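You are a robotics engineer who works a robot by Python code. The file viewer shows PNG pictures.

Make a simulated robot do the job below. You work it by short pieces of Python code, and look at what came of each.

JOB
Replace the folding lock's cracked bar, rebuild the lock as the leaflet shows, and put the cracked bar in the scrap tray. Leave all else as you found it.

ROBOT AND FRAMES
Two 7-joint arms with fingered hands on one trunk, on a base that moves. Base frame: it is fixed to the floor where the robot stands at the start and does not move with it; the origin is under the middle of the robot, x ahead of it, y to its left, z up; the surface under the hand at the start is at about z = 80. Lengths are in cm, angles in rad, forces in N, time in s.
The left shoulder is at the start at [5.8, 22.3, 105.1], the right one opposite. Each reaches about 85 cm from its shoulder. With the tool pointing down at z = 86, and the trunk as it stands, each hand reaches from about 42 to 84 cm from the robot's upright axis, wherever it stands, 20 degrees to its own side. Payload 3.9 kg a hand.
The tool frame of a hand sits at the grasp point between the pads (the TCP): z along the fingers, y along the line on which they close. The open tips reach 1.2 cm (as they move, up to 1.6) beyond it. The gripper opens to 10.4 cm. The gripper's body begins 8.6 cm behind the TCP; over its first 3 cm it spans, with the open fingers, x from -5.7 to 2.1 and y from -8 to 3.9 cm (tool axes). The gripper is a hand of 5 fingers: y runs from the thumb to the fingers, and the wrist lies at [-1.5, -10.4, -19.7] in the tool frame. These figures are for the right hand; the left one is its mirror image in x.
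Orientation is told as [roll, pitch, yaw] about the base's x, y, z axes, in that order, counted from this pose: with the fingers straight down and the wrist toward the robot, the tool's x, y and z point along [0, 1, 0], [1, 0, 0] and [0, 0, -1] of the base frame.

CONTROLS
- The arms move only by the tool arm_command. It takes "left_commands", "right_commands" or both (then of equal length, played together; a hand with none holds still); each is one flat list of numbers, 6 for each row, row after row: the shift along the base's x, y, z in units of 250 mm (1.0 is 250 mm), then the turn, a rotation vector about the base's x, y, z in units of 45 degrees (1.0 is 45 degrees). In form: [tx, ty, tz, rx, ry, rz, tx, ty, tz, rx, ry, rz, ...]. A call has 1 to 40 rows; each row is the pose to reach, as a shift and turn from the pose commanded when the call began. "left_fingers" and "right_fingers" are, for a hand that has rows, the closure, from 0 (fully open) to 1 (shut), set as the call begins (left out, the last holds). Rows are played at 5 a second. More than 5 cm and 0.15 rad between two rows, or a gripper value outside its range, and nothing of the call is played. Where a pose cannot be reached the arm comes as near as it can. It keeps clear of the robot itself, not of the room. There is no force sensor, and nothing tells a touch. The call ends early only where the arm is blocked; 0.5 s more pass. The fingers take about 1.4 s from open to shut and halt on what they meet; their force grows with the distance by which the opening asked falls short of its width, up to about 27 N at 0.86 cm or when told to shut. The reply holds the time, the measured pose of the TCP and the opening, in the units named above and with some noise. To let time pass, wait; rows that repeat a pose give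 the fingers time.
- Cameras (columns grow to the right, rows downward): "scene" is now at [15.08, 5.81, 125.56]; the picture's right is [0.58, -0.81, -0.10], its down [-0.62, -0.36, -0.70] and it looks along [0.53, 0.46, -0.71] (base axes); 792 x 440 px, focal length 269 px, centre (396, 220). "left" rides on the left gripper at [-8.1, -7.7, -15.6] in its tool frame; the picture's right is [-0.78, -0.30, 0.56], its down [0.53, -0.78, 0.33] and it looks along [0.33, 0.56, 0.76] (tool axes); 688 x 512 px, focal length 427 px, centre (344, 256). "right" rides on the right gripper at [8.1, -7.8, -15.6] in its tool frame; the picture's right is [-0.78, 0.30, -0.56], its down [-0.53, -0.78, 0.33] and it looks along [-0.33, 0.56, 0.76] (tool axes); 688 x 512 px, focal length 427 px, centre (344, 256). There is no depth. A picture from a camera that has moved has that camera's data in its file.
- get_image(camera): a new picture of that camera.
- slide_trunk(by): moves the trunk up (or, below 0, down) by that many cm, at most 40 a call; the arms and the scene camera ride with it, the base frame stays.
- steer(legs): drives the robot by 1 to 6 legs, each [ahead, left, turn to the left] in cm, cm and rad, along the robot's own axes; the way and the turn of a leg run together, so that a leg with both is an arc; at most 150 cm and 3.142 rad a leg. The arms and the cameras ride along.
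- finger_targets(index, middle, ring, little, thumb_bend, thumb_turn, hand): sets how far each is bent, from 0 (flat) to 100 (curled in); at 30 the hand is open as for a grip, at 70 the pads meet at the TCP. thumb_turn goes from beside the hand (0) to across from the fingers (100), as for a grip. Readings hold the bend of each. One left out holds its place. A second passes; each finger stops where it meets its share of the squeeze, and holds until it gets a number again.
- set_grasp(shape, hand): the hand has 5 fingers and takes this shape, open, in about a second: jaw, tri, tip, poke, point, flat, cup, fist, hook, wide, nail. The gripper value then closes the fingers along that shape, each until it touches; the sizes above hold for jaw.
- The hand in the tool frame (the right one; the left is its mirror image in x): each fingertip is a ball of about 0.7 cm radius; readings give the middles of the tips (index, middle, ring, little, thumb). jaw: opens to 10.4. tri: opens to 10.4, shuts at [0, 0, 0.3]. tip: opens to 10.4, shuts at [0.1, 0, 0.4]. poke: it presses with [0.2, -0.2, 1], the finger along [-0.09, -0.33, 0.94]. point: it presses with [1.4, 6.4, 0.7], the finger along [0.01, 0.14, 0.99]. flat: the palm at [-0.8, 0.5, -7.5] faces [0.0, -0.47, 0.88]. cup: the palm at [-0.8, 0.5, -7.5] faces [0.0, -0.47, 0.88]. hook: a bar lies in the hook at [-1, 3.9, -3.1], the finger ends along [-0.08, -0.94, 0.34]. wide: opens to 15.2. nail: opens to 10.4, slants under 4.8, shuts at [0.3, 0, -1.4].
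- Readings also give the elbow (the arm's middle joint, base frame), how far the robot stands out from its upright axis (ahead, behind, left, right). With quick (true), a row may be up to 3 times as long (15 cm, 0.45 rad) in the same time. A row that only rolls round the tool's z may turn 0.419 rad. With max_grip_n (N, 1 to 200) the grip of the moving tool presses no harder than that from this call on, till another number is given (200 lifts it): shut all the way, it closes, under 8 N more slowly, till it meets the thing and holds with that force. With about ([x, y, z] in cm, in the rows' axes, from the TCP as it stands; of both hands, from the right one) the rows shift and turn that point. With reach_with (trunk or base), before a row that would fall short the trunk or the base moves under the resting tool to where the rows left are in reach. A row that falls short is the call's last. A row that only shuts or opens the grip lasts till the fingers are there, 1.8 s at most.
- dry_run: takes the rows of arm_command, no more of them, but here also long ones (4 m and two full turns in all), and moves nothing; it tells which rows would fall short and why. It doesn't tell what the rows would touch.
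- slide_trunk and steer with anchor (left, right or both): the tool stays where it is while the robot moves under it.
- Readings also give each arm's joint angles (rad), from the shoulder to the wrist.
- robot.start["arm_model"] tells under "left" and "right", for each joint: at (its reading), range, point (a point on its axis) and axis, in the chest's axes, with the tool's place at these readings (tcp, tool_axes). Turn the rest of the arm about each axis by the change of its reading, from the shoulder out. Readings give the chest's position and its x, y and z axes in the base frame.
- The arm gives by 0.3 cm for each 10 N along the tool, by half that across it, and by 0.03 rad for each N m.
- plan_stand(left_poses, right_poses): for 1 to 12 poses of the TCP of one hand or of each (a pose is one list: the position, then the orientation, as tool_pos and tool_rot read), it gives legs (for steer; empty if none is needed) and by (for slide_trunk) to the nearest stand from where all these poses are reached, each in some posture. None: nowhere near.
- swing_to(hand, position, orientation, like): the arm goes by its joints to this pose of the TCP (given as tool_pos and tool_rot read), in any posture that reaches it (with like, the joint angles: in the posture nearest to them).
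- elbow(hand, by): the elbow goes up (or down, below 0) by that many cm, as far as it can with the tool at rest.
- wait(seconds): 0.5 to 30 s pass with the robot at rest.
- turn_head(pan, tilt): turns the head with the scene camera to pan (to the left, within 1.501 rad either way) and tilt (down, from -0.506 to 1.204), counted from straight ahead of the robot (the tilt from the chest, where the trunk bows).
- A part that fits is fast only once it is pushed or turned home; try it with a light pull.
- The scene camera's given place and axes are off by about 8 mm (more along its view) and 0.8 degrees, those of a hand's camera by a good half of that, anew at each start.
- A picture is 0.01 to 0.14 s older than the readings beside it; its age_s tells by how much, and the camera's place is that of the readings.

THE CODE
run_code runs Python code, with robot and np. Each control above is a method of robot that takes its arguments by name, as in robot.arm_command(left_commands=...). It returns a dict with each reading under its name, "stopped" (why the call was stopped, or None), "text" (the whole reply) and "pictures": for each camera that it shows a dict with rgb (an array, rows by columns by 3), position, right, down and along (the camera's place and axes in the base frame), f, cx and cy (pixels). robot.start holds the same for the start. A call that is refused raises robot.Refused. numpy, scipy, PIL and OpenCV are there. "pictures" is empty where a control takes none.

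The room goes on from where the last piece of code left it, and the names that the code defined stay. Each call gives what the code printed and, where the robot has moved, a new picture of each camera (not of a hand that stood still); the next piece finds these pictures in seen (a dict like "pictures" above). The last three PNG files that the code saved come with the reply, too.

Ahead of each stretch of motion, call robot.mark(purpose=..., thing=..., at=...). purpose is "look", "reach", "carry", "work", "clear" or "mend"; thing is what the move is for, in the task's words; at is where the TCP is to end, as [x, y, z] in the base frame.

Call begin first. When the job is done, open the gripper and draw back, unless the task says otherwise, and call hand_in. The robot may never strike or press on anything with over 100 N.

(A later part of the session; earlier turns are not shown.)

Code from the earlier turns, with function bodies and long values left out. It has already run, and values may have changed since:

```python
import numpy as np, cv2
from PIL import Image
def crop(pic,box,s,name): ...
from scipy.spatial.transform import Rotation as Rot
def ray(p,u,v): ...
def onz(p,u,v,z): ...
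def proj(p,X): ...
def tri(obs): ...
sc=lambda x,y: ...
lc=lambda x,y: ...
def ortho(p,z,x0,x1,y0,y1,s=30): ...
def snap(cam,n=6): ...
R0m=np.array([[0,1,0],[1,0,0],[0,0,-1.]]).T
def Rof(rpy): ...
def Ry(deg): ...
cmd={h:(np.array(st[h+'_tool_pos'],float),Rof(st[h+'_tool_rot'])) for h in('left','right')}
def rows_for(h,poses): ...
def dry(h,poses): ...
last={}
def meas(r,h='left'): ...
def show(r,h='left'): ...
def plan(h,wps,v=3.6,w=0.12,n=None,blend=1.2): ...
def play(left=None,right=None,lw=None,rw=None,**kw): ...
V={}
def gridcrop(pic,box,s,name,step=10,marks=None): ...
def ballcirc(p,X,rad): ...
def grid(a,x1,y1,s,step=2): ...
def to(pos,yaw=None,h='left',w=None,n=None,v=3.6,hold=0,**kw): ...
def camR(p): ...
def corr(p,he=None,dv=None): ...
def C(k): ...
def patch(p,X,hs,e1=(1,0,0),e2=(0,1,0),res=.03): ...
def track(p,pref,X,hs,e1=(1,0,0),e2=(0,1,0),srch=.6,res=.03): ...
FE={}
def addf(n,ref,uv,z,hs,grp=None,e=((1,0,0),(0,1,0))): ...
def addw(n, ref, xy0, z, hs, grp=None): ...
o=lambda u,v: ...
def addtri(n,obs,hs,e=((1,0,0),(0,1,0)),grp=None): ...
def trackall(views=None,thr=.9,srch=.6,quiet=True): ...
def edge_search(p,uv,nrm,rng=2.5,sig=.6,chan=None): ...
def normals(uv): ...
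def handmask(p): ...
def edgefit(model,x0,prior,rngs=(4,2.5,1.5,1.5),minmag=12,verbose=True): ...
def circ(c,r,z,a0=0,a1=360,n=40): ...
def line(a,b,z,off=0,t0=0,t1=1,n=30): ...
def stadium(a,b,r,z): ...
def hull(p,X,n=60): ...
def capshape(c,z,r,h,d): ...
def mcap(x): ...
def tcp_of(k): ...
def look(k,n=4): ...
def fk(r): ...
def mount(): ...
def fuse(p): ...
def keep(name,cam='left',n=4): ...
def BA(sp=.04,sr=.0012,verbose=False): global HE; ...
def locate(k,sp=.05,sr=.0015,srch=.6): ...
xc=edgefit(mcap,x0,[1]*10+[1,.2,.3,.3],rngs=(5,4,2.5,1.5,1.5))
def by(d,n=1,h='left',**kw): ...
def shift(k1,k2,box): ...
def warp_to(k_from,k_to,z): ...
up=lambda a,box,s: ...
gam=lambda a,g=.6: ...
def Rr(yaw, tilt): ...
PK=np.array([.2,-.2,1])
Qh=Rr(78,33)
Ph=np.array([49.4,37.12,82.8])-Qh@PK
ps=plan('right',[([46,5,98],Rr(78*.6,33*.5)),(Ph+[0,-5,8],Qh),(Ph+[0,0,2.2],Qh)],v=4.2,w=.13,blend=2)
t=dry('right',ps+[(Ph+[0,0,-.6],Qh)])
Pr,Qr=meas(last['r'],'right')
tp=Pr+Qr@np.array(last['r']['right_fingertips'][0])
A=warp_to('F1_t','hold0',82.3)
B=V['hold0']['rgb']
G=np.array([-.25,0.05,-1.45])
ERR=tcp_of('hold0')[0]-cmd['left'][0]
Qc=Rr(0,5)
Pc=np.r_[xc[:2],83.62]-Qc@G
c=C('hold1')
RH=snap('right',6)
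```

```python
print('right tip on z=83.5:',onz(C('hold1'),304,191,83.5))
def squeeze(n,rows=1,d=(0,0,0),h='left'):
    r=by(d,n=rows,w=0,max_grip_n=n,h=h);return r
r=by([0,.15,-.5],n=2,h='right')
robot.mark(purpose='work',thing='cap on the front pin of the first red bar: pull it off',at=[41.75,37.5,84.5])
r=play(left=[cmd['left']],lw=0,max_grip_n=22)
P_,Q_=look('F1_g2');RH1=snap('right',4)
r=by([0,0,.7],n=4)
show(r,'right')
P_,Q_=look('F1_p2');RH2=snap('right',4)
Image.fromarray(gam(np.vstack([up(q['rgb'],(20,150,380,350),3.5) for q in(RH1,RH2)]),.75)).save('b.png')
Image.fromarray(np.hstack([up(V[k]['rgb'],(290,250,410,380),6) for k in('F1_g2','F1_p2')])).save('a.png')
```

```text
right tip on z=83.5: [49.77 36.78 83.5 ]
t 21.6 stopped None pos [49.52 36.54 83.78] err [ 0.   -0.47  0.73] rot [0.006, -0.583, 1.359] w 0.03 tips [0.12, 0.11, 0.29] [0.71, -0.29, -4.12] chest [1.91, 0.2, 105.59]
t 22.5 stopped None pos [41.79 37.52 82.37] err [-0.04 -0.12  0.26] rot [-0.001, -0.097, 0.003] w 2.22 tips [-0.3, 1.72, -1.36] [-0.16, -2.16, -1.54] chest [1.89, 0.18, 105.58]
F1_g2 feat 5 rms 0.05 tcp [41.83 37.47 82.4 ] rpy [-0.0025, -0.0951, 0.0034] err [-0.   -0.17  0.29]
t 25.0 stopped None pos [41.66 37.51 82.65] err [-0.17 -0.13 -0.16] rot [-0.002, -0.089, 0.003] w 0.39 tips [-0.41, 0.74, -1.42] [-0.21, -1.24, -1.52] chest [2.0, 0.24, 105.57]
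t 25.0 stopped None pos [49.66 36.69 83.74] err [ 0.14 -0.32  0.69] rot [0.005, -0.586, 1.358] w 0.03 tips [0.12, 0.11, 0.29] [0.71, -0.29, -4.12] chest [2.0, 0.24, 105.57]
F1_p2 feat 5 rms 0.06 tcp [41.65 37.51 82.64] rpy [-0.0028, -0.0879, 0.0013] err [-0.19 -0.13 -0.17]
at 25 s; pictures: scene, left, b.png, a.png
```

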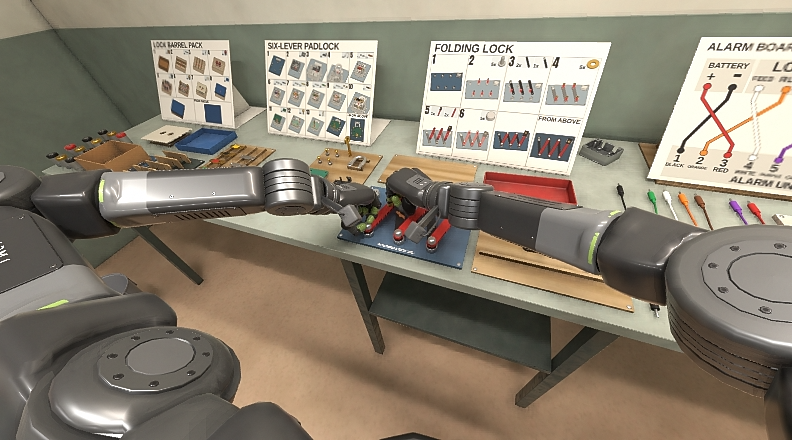

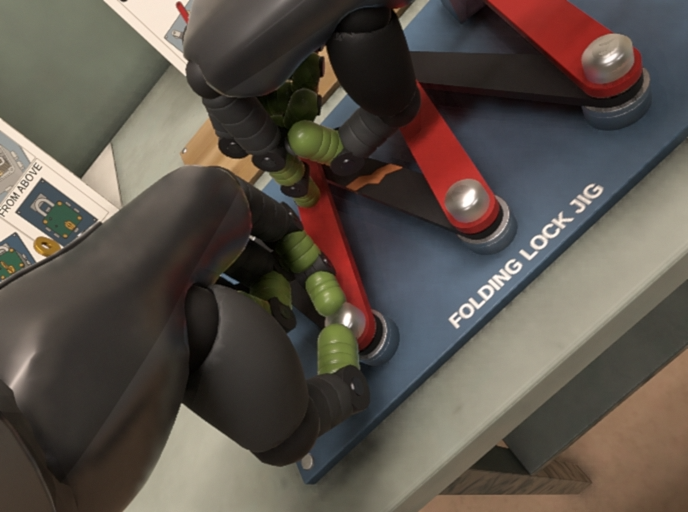

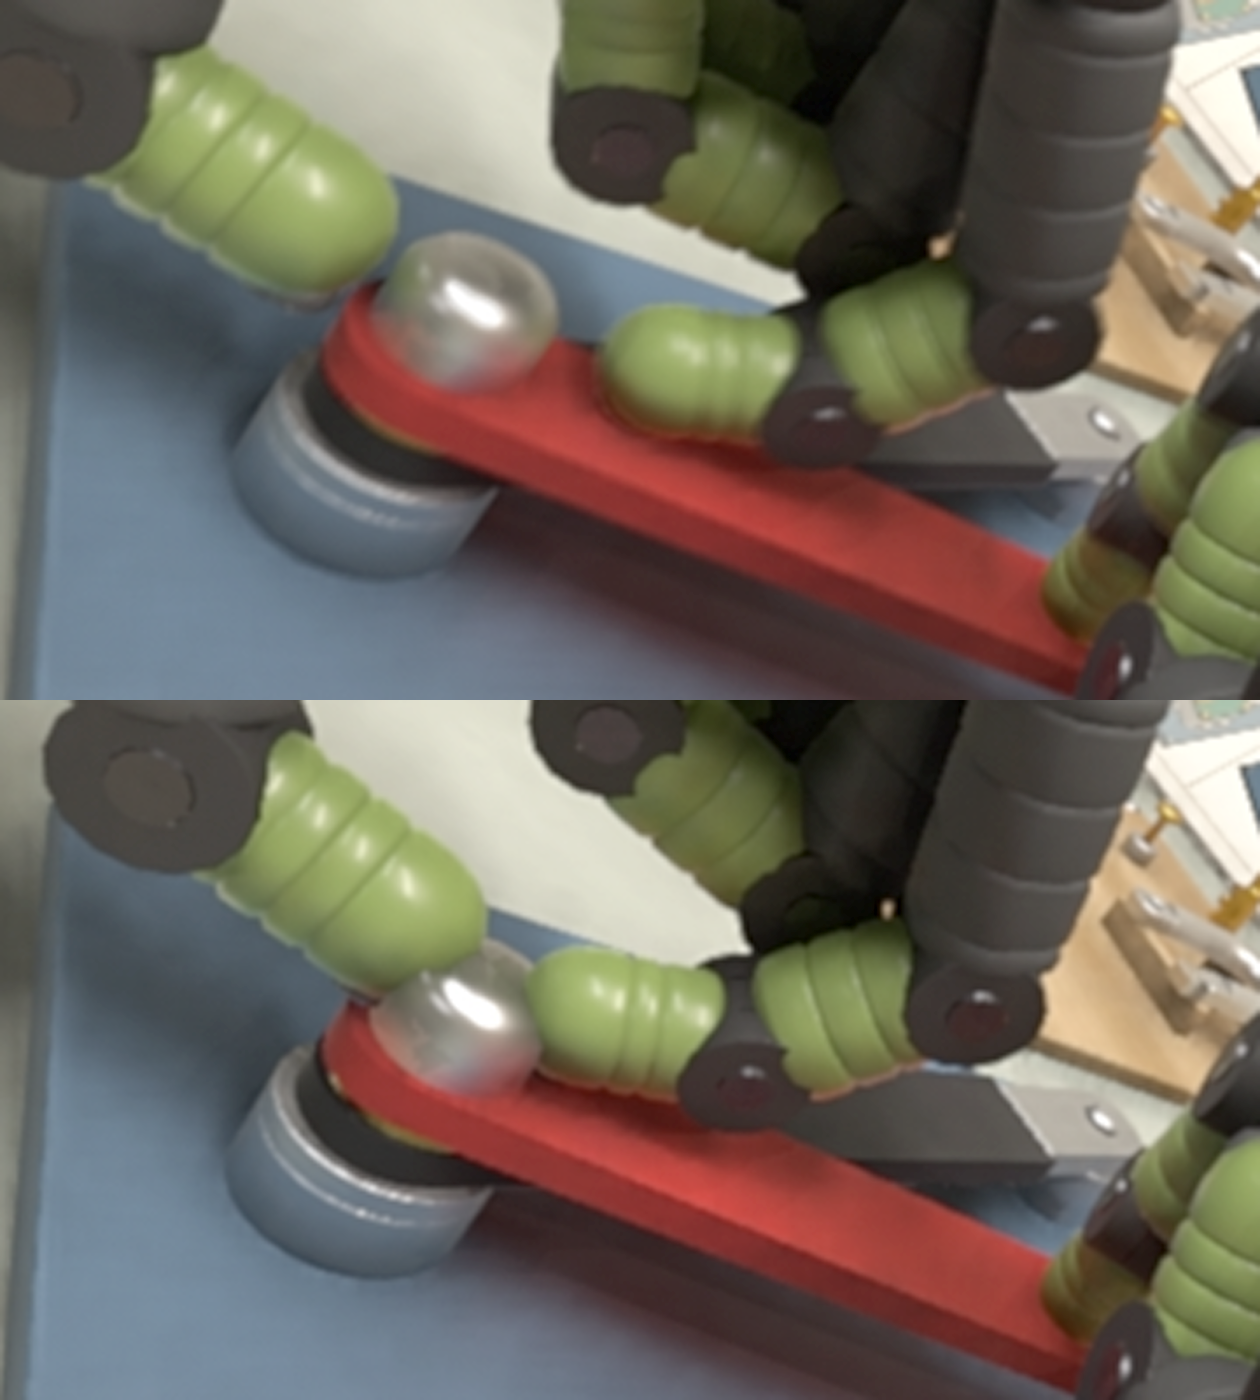

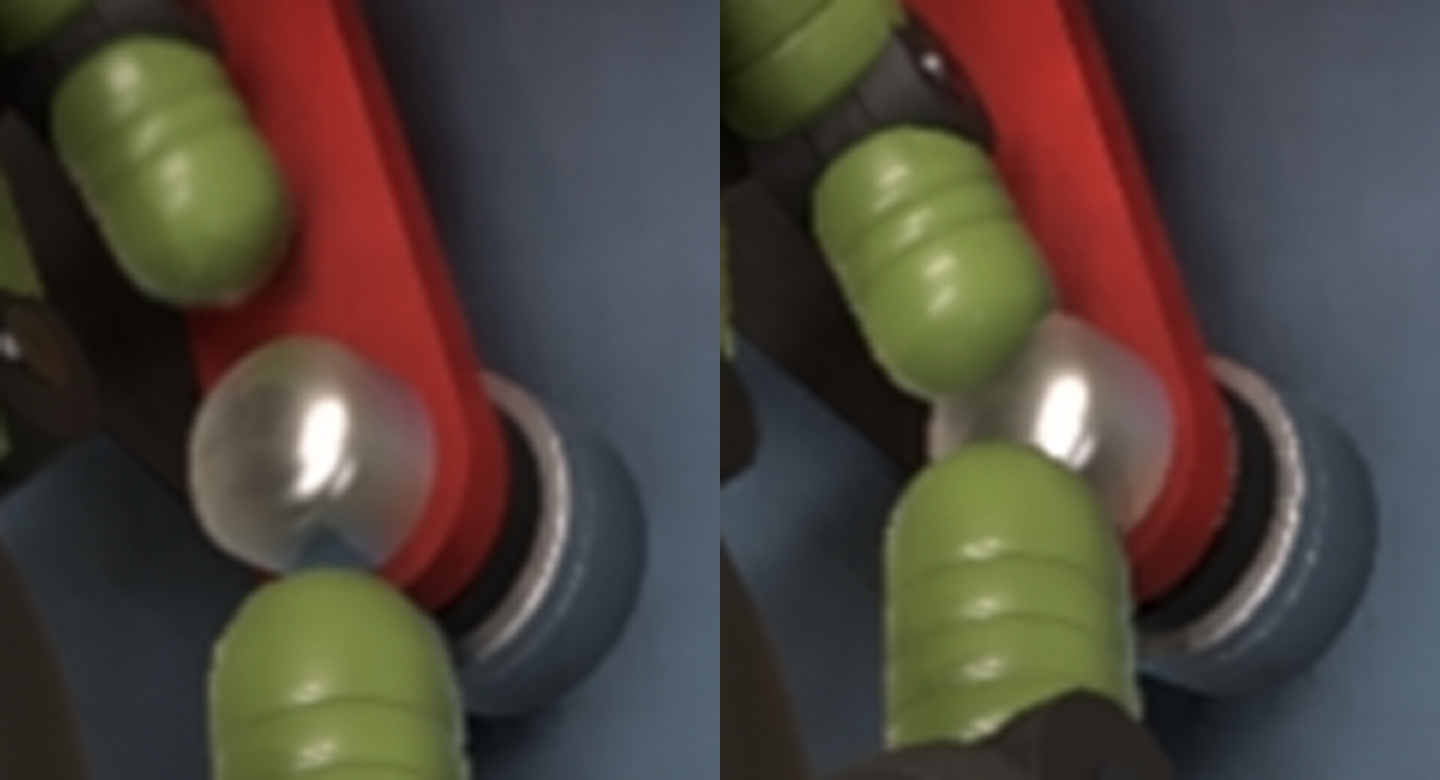

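```python
RH3=snap('right',8);keep('F1_p2',n=8);locate('F1_p2')
capF=lambda i:capshape(xc[2*i:2*i+2],*xc[10:])
# pose of the right camera from known things
RH1['r']=last['r']
def fitR(p,d0,useF1=True):
    def m(d):
        c=corr(p,d);ZT=xc[10]
        out=[(c,hull(c,capF(2))),(c,hull(c,capF(3))[25:55]),
             (c,proj(c,line(xc[4:6],xc[6:8],ZT,1.0,.15,.85))),(c,proj(c,line(xc[4:6],xc[6:8],ZT,-1.0,.05,.4))),(c,proj(c,line(xc[:2],xc[2:4],ZT,-1.0,.1,.5)))]
        if useF1:out.append((c,hull(c,capF(0))))
        return out
    return m
Xs=np.array([np.r_[xc[:2],83.35],np.r_[xc[4:6],83.35],np.r_[xc[6:8],83.35],FE['crack']['X']])
gridcrop(RH1,(0,150,560,512),2.5,'a.png',20)
gridcrop(RH3,(90,190,260,300),8,'b.png')
gridcrop(C('F1_p2'),(290,250,400,380),8,'c.png')
```

```text
F1_p2 feat 5 rms 0.06 tcp [41.65 37.51 82.64] rpy [-0.0027, -0.088, 0.0013] err [-0.19 -0.13 -0.17]
at 25 s; pictures: a.png, b.png, c.png
```

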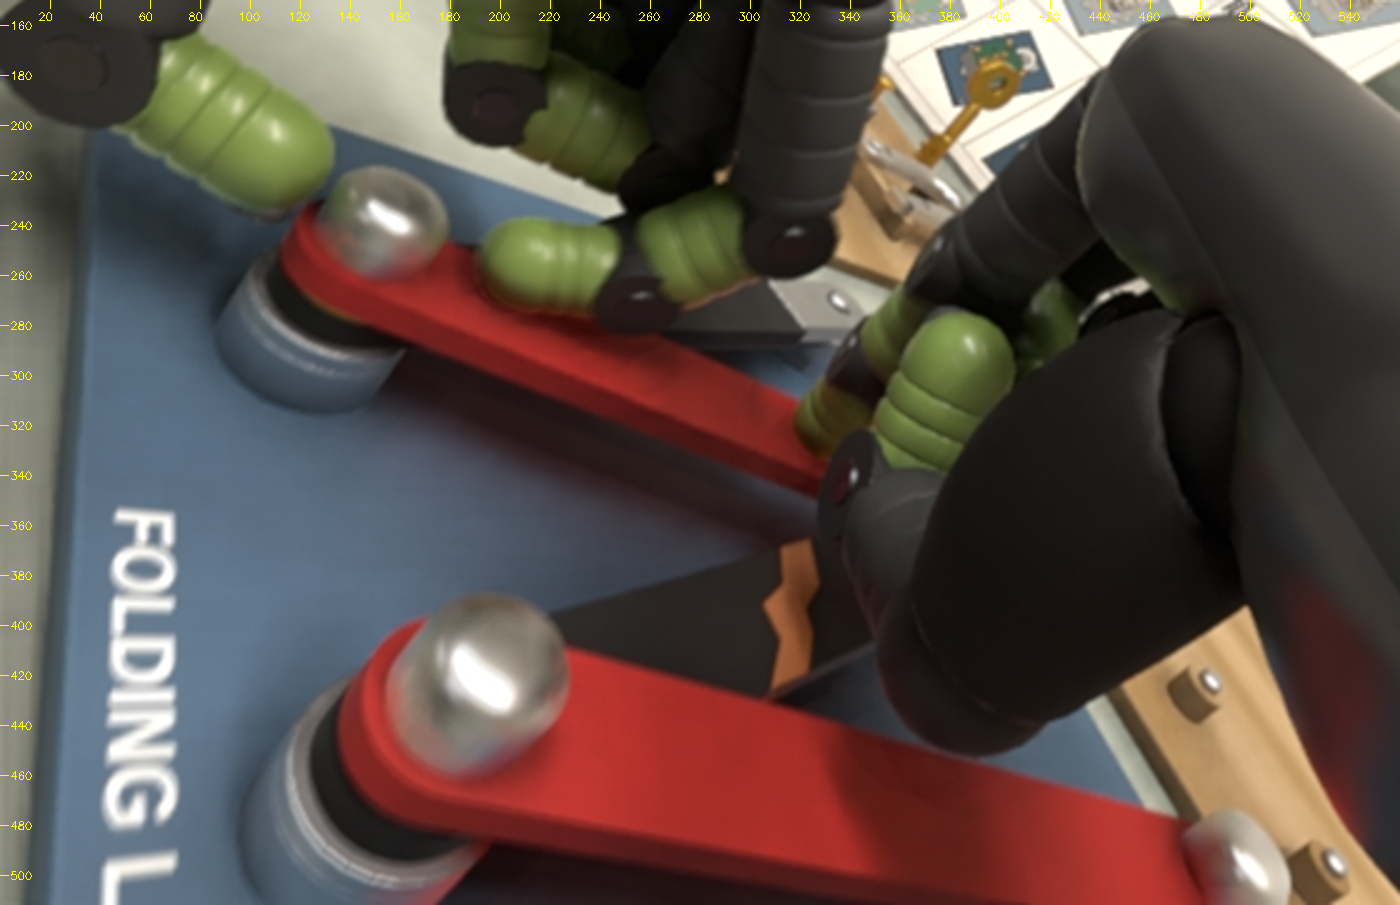

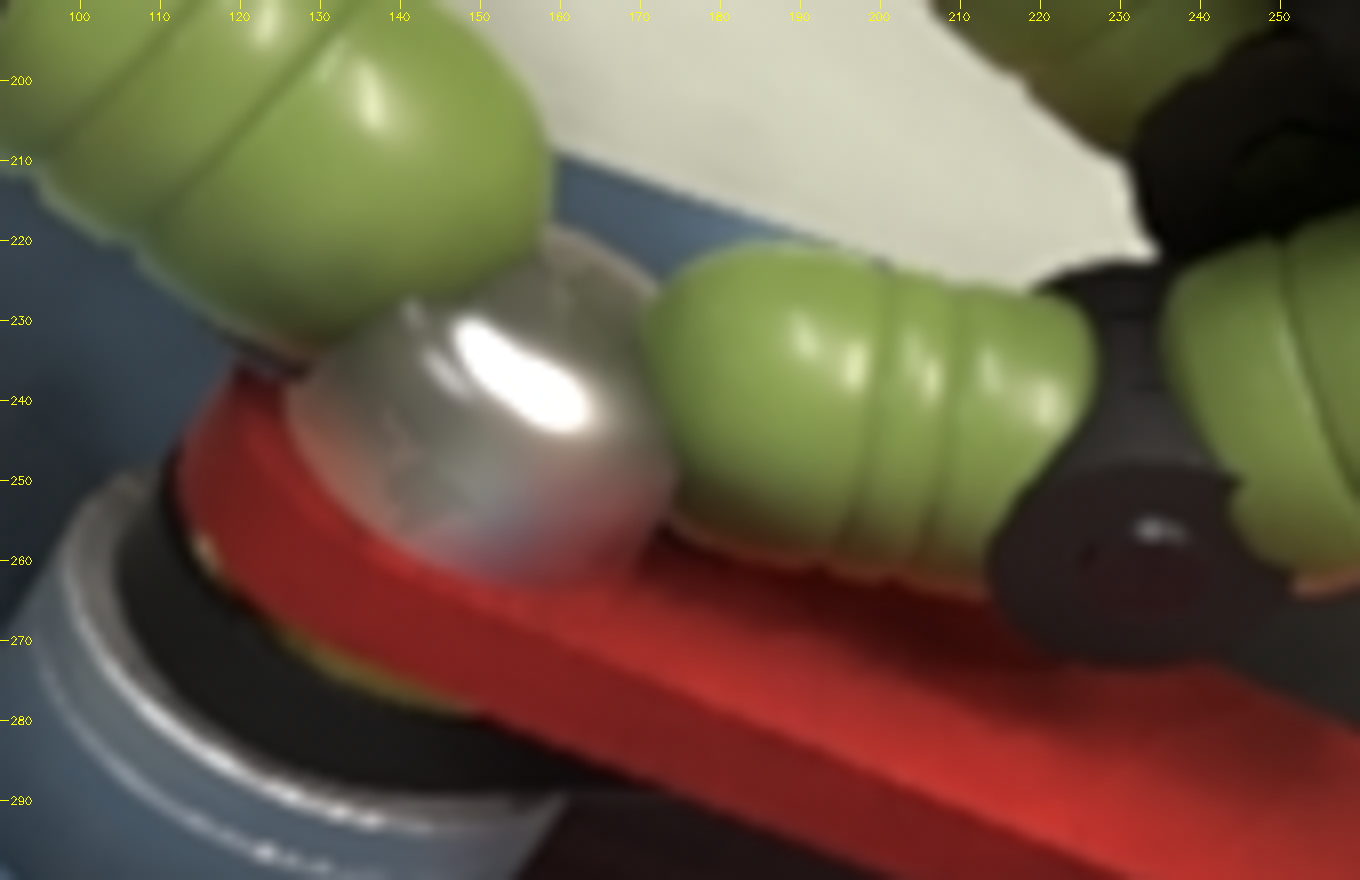

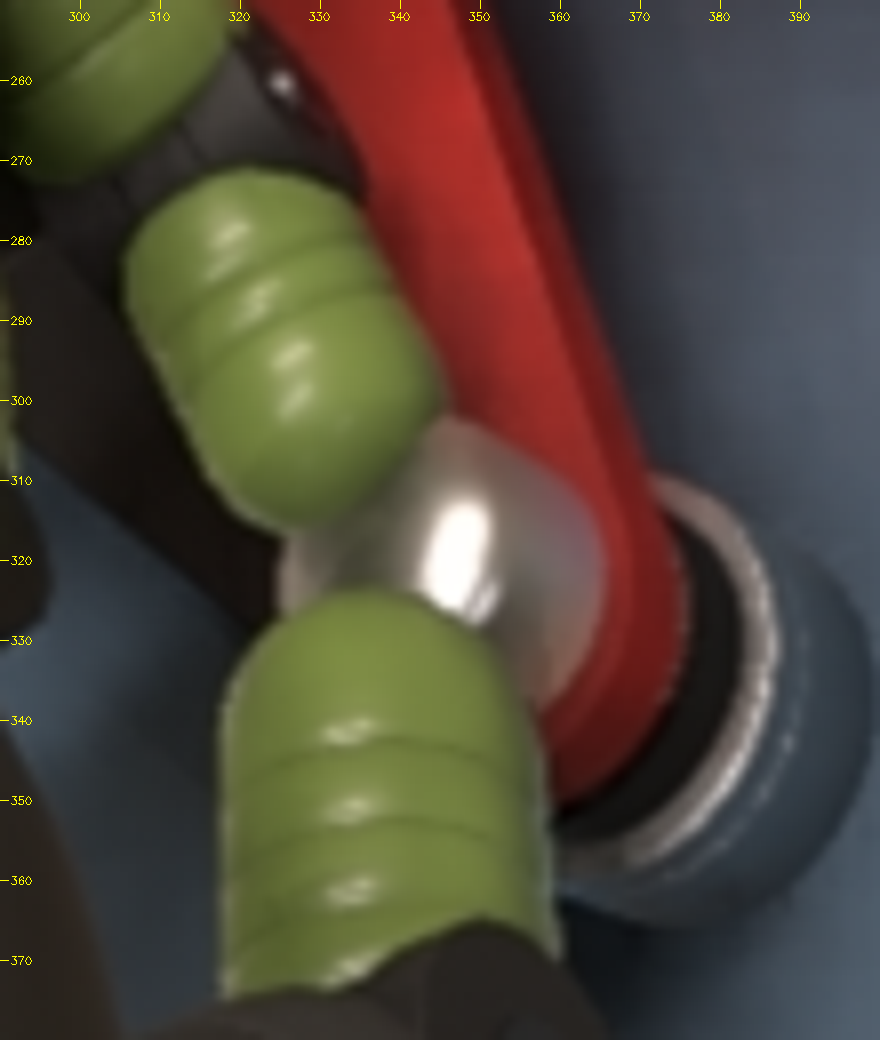

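```python
r=play(left=plan('left',[(cmd['left'][0]+[.05,0,.4],cmd['left'][1])],n=3),right=plan('right',[(cmd['right'][0]+[0,.1,-.25],Qh)],n=1))
P_,Q_=look('F1_p3');RH4=snap('right',6)
gridcrop(RH4,(90,170,260,300),7,'b.png')
gridcrop(C('F1_p3'),(290,250,400,380),7,'c.png')
```

```text
t 26.0 stopped None pos [41.79 37.46 82.77] err [-0.09 -0.18 -0.44] rot [-0.004, -0.086, 0.002] w 0.32 tips [-0.41, 0.74, -1.32] [-0.15, -1.31, -1.53] chest [1.95, 0.2, 105.58]
t 26.0 stopped None pos [49.69 36.77 83.79] err [ 0.17 -0.34  0.99] rot [0.006, -0.588, 1.355] w 0.03 tips [0.12, 0.11, 0.29] [0.71, -0.29, -4.12] chest [1.95, 0.2, 105.58]
F1_p3 feat 5 rms 0.04 tcp [41.68 37.51 82.77] rpy [-0.0028, -0.0854, 0.0016] err [-0.2  -0.13 -0.44]
at 26 s; pictures: scene, b.png, c.png
```

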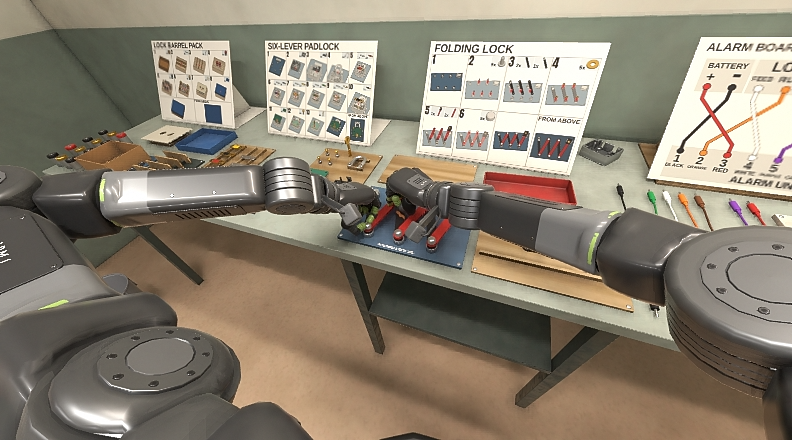

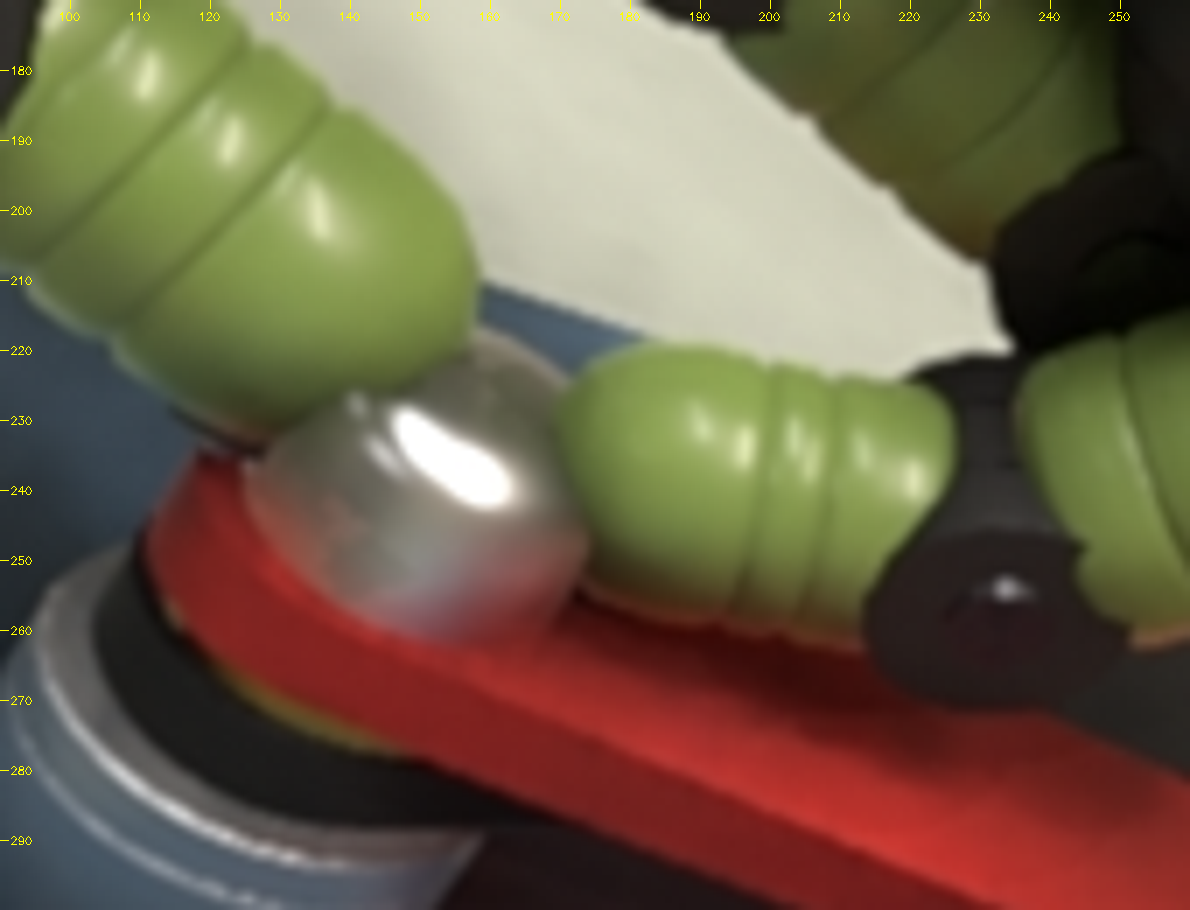

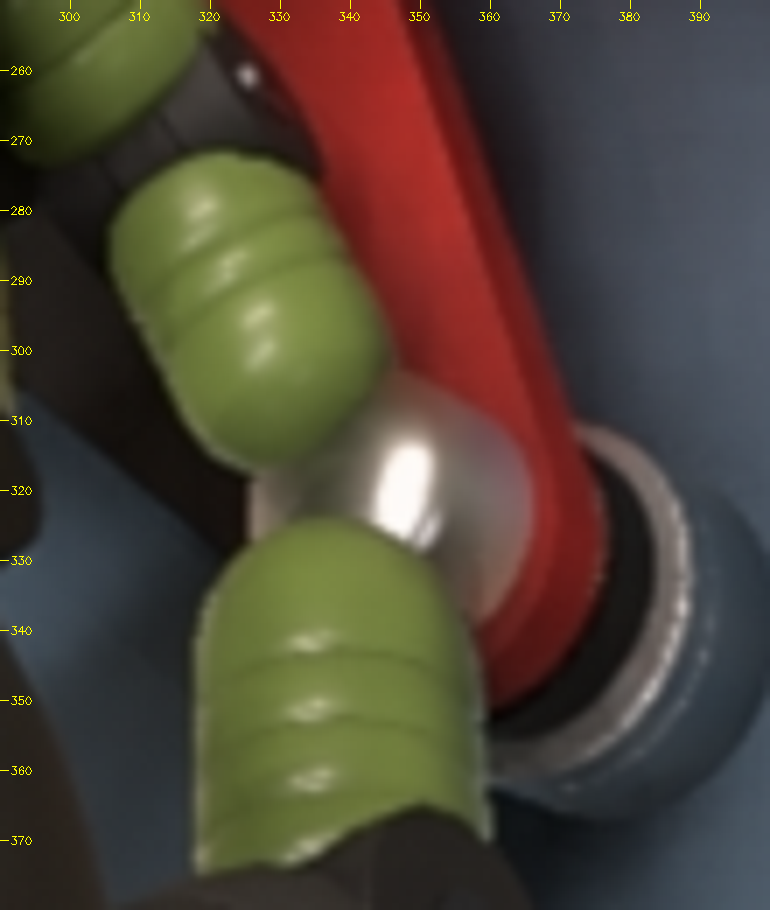

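```python
r=play(left=plan('left',[(cmd['left'][0]+[.05,0,.15],cmd['left'][1])],n=3),right=plan('right',[(cmd['right'][0]+[-.05,.1,-.5],Qh)],n=3))
P_,Q_=look('F1_p4');RH5=snap('right',6)
gridcrop(RH5,(90,170,260,300),7,'b.png')
gridcrop(C('F1_p4'),(270,150,400,380),5,'c.png')
```

```text
t 27.1 stopped None pos [41.84 37.48 83.09] err [-0.09 -0.16 -0.27] rot [-0.003, -0.09, 0.002] w 0.07 tips [-0.38, 0.58, -1.29] [-0.17, -1.3, -1.36] chest [1.95, 0.19, 105.58]
t 27.1 stopped None pos [49.59 36.93 83.56] err [ 0.12 -0.28  1.26] rot [0.003, -0.591, 1.357] w 0.03 tips [0.11, 0.5, 0.33] [0.71, -0.29, -4.12] chest [1.95, 0.19, 105.58]
F1_p4 feat 6 rms 0.09 tcp [41.77 37.45 83.04] rpy [-0.0041, -0.0891, 0.0006] err [-0.17 -0.19 -0.32]
at 27 s; pictures: scene, left, b.png, c.png
```

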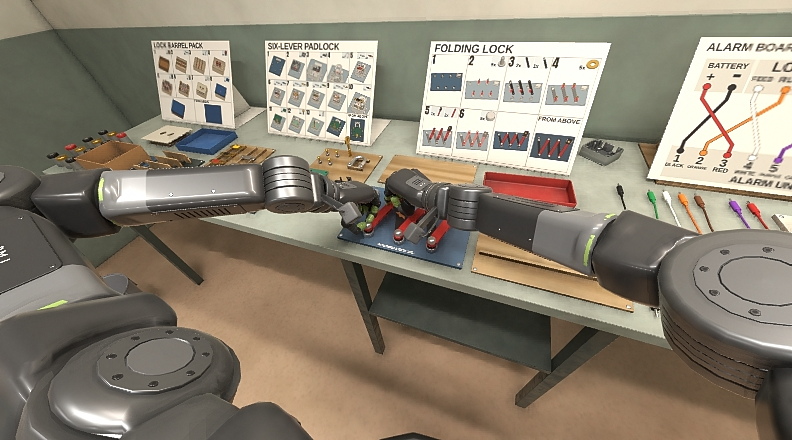

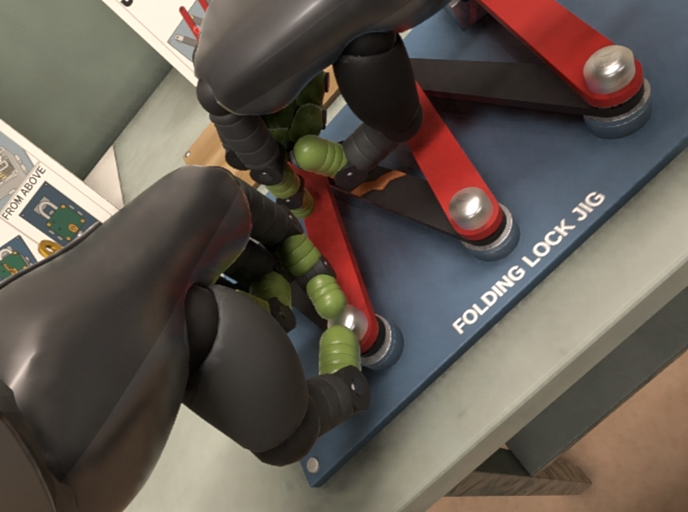

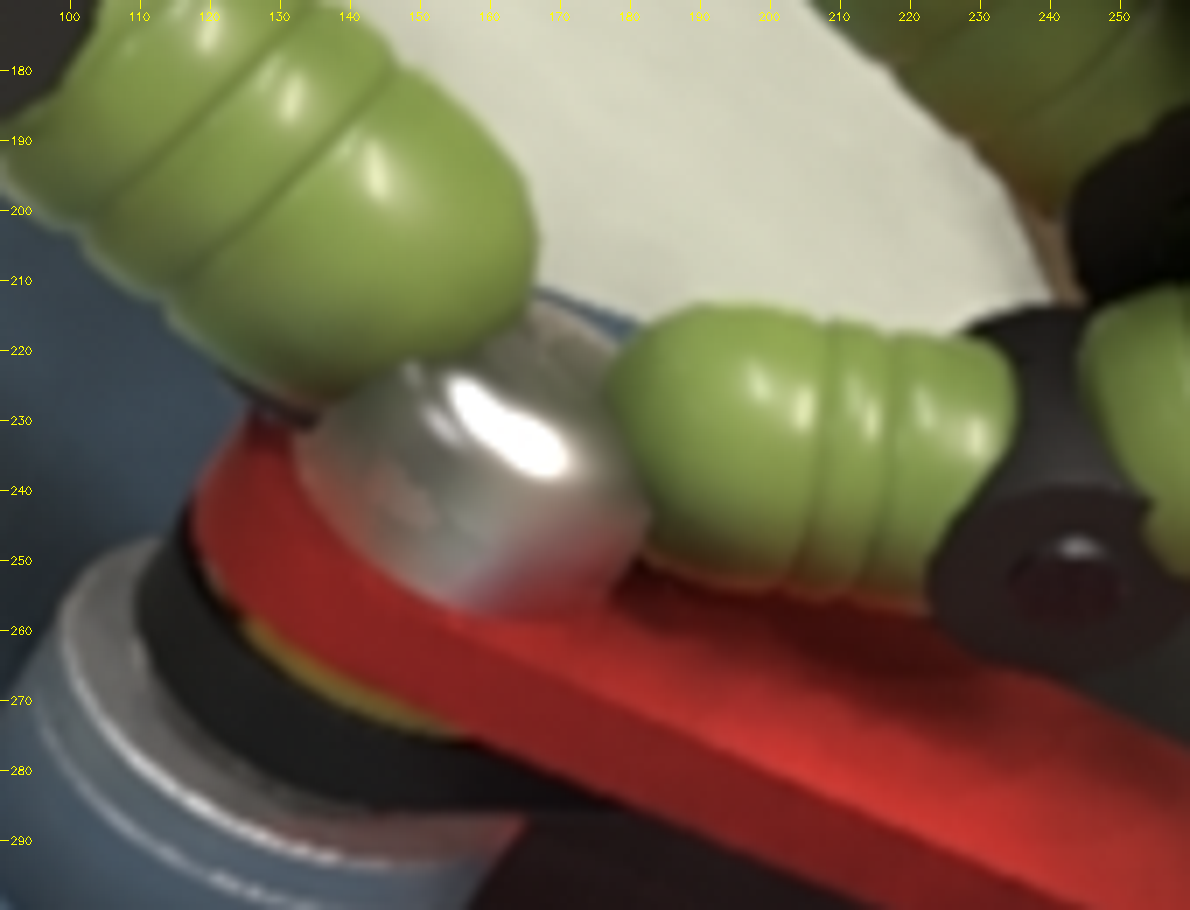

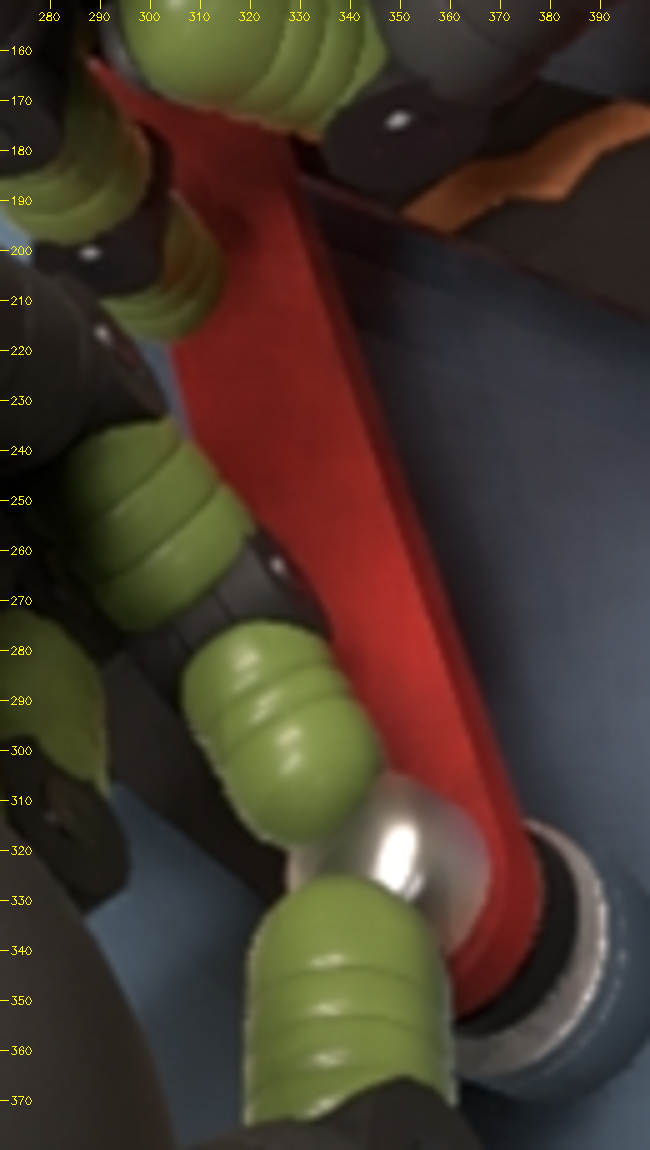

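```python
robot.mark(purpose='mend',thing='front pin of the first red bar: lower it back into its nest',at=[41.7,37.5,82.5])
r=play(left=plan('left',[(cmd['left'][0]+[-.15,0,-.95],cmd['left'][1])],n=4),right=plan('right',[(cmd['right'][0]+[0,-.3,1.0],Qh)],n=4))
P_,Q_=look('F1_r');RH6=snap('right',6)
gridcrop(RH6,(70,170,360,340),4.5,'b.png')
PT=np.array([1.4,6.4,.7])
for tip in([46.5,36.8,82.8],[49.8,36.8,82.8],[48.4,29.9,82.8],[51.7,29.8,82.8]):
  for yaw,tilt in((90,12),(85,12),(80,12),(75,12),(80,5)):
    Q=Rr(yaw,tilt);Pp=np.array(tip)-Q@PT
    print(tip,yaw,tilt,'cam',Pp+Q@[8.1,-7.8,-15.6],dry('right',[(Pp+[0,-2,4],Q),(Pp,Q),(Pp-[0,0,1.5],Q)]).split('\n')[0][:150])
```

```text
t 28.5 stopped None pos [41.84 37.5  83.03] err [ 0.06 -0.14  0.62] rot [-0.002, -0.096, 0.002] w 0.0 tips [-0.47, -0.07, -1.7] [0.71, -0.43, -1.7] chest [1.76, 0.16, 105.54]
t 28.5 stopped None pos [49.4  36.57 83.89] err [-0.07 -0.34  0.59] rot [0.004, -0.583, 1.358] w 0.03 tips [0.33, -0.21, 0.25] [0.71, -0.29, -4.12] chest [1.76, 0.16, 105.54]
F1_r feat 5 rms 0.39 tcp [41.89 37.56 83.13] rpy [-0.0017, -0.0985, 0.0005] err [ 0.1  -0.08  0.72]
[46.5, 36.8, 82.8] 90 12 cam [39.8  19.52 95.79] right hand would fall short: row 1, 2, 3 (row 1: the arm would meet the robot's body; short by 1.6 cm and 0.07 rad; another posture of the arm reaches
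[46.5, 36.8, 82.8] 85 12 cam [38.32 20.17 95.79] right hand would fall short: row 1, 2, 3 (row 1: the arm would meet the robot's body; short by 2.0 cm and 0.087 rad; another posture of the arm reache
[46.5, 36.8, 82.8] 80 12 cam [36.9  20.95 95.79] right hand would fall short: row 1, 2, 3 (row 1: the arm would meet the robot's body; short by 4.2 cm and 0.157 rad; another posture of the arm reache
[46.5, 36.8, 82.8] 75 12 cam [35.56 21.84 95.79] right hand would fall short: row 1, 2, 3 (row 1: the arm would meet the robot's body; short by 4.3 cm and 0.157 rad; another posture of the arm reache
[46.5, 36.8, 82.8] 80 5 cam [37.2  22.63 97.8 ] right hand would fall short: row 1, 2, 3 (row 1: the arm would meet the robot's body; short by 7.3 cm and 0.367 rad; another posture of the arm reache
[49.8, 36.8, 82.8] 90 12 cam [43.1  19.52 95.79] right hand would fall short: row 1, 2, 3 (row 1: the arm would meet the robot's body; short by 3.0 cm and 0.14 rad; another posture of the arm reaches
[49.8, 36.8, 82.8] 85 12 cam [41.62 20.17 95.79] right hand would fall short: row 1, 2, 3 (row 1: the arm would meet the robot's body; short by 2.8 cm and 0.122 rad; another posture of the arm reache
[49.8, 36.8, 82.8] 80 12 cam [40.2  20.95 95.79] right hand would fall short: row 1, 2, 3 (row 1: the arm would meet the robot's body; short by 2.9 cm and 0.122 rad; another posture of the arm reache
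[49.8, 36.8, 82.8] 75 12 cam [38.86 21.84 95.79] right hand would fall short: row 1, 2, 3 (row 1: the arm would meet the robot's body; short by 4.9 cm and 0.192 rad; another posture of the arm reache
[49.8, 36.8, 82.8] 80 5 cam [40.5  22.63 97.8 ] right hand would fall short: row 1, 2, 3 (row 1: the arm would meet the robot's body; short by 7.7 cm and 0.401 rad; another posture of the arm reache
[48.4, 29.9, 82.8] 90 12 cam [41.7  12.62 95.79] every row is in reach
[48.4, 29.9, 82.8] 85 12 cam [40.22 13.27 95.79] every row is in reach
[48.4, 29.9, 82.8] 80 12 cam [38.8  14.05 95.79] every row is in reach
[48.4, 29.9, 82.8] 75 12 cam [37.46 14.94 95.79] every row is in reach
[48.4, 29.9, 82.8] 80 5 cam [39.1  15.73 97.8 ] right hand would fall short: row 2, 3 (row 2: the arm would meet the robot's body; short by 1.3 cm and 0.0 rad; another posture of the arm reaches the
[51.7, 29.8, 82.8] 90 12 cam [45.   12.52 95.79] every row is in reach
[51.7, 29.8, 82.8] 85 12 cam [43.52 13.17 95.79] every row is in reach
[51.7, 29.8, 82.8] 80 12 cam [42.1  13.95 95.79] every row is in reach
[51.7, 29.8, 82.8] 75 12 cam [40.76 14.84 95.79] every row is in reach
[51.7, 29.8, 82.8] 80 5 cam [42.4  15.63 97.8 ] right hand would fall short: row 2, 3 (row 2: the arm would meet the robot's body; short by 1.8 cm and 0.0 rad; another posture of the arm reaches the
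at 29 s; pictures: scene, right, b.png
```

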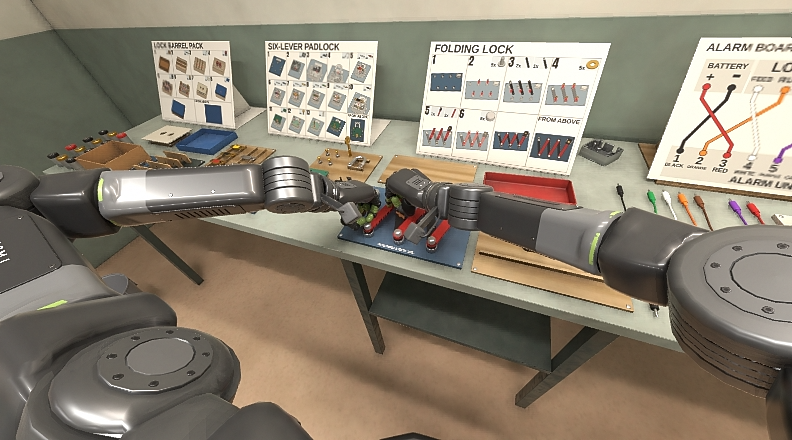

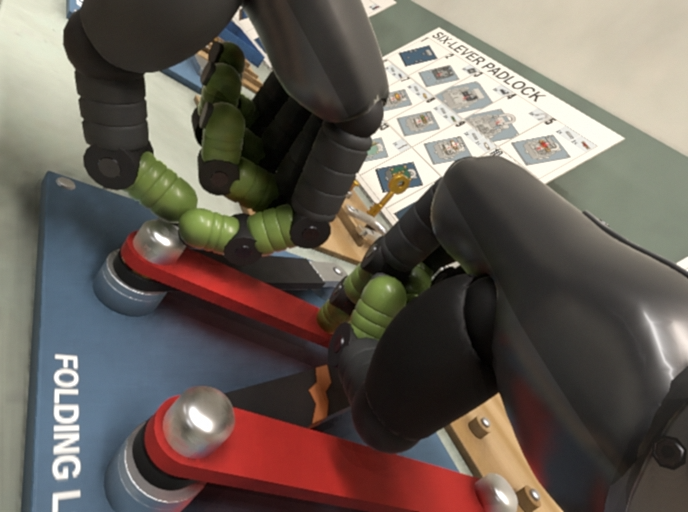

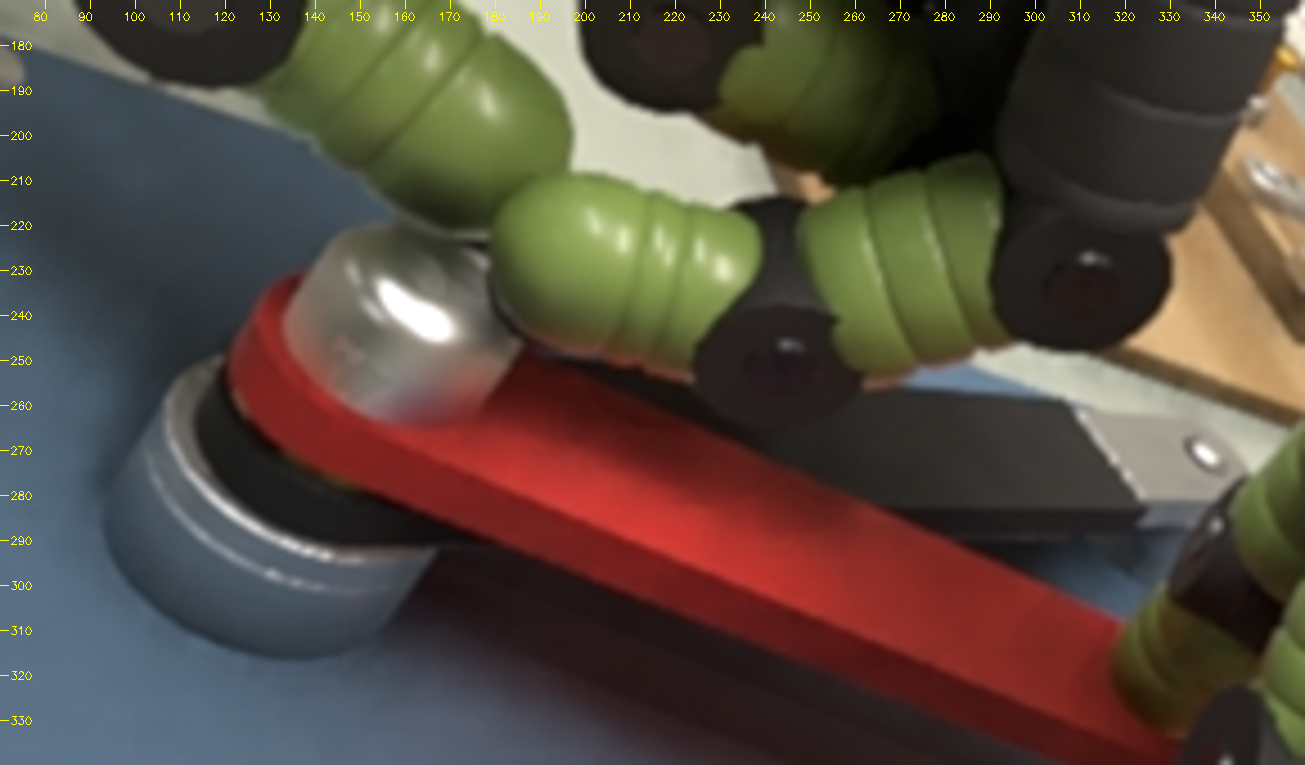

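```python
print(last['r']['text'])
def pose6(P_,Q): return [float(x) for x in list(P_)+list(Rot.from_matrix(Q@R0m.T).as_euler('xyz'))]
Q=Rr(85,12);Pp=np.array([46.5,36.8,82.8])-Q@PT
print(dry('right',[(Pp+[0,-2,4],Q),(Pp,Q),(Pp-[0,0,1.5],Q)]))
rp=[pose6(np.array(t)-Q@PT,Q) for t in([46.5,36.8,81.5],[49.8,36.8,81.5])]
lp=[pose6([41.7,37.4,82],Ry(15)),pose6([59,1,79.5],Ry(20)),pose6([69,8,83],Ry(16)),pose6([68,42,80],Ry(0)),pose6([56,14,81],Ry(-74))]
print(robot.plan_stand(left_poses=lp,right_poses=rp))
```

```text
t: 28.5
left_tool_pos: [41.84, 37.5, 83.03]
left_tool_rot: [-0.002, -0.096, 0.002]
left_grip_width: 0.0
left_shape: nail
left_bend: [79.0, 96.0, 97.0, 98.0, 51.0, 100.0]
left_fingertips: [[-0.47, -0.07, -1.7], [0.78, -0.53, -5.06], [2.51, -0.7, -5.9], [3.7, -0.94, -6.4], [0.71, -0.43, -1.7]]
left_joint angles: [0.915, 1.709, -0.934, 2.313, 0.939, -0.826, 0.927]
left_elbow: [4.4, 55.28, 107.98]
right_tool_pos: [49.4, 36.57, 83.89]
right_tool_rot: [0.004, -0.583, 1.358]
right_grip_width: 0.03
right_shape: poke
right_bend: [72.0, 92.0, 95.0, 96.0, 100.0, 100.0]
right_fingertips: [[0.33, -0.21, 0.25], [-0.85, -0.4, -4.69], [-2.47, -0.72, -5.6], [-3.7, -0.89, -6.25], [0.71, -0.29, -4.12]]
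right_joint angles: [1.792, -0.365, -2.077, 0.956, -2.402, -0.127, -1.99]
right_elbow: [35.9, -9.16, 105.74]
left joints allow a turn about the tool's z of: [3.665, -2.094]
right joints allow a turn about the tool's z of: [1.047, -0.175]
trunk travel left (down, up): [-17.5, 21.6]
robot x, y, heading: [0.14, -0.12, -0.004]
stands out: [54.9, 42.5, 62.2, 29.2]
chest position: [1.76, 0.16, 105.54]
chest axes: [[0.9859, -0.0004, -0.1673], [0.0001, 1.0, -0.0018], [0.1673, 0.0017, 0.9859]]
head pan, tilt: [0.627, 0.658]
right hand would fall short: row 1, 2, 3 (row 1: the arm would meet the robot's body; short by 2.0 cm and 0.087 rad; another posture of the arm reaches the last pose; with reach_with the robot looks for a place from which the rows are in reach)
right fingertips at the last pose, as now bent (base frame): [[47.1, 30.3, 80.5], [48.1, 28.7, 85.2], [49.7, 28.1, 86.1], [50.8, 27.7, 86.6], [46.6, 29.0, 84.7]]
{'stopped': None, 'text': 'legs: [[22.5, 7.5, 0.0]]\nby: 20.0', 'legs': [[22.5, 7.5, 0.0]], 'by': 20.0, 'pictures': {}}
at 29 s; pictures: scene
```

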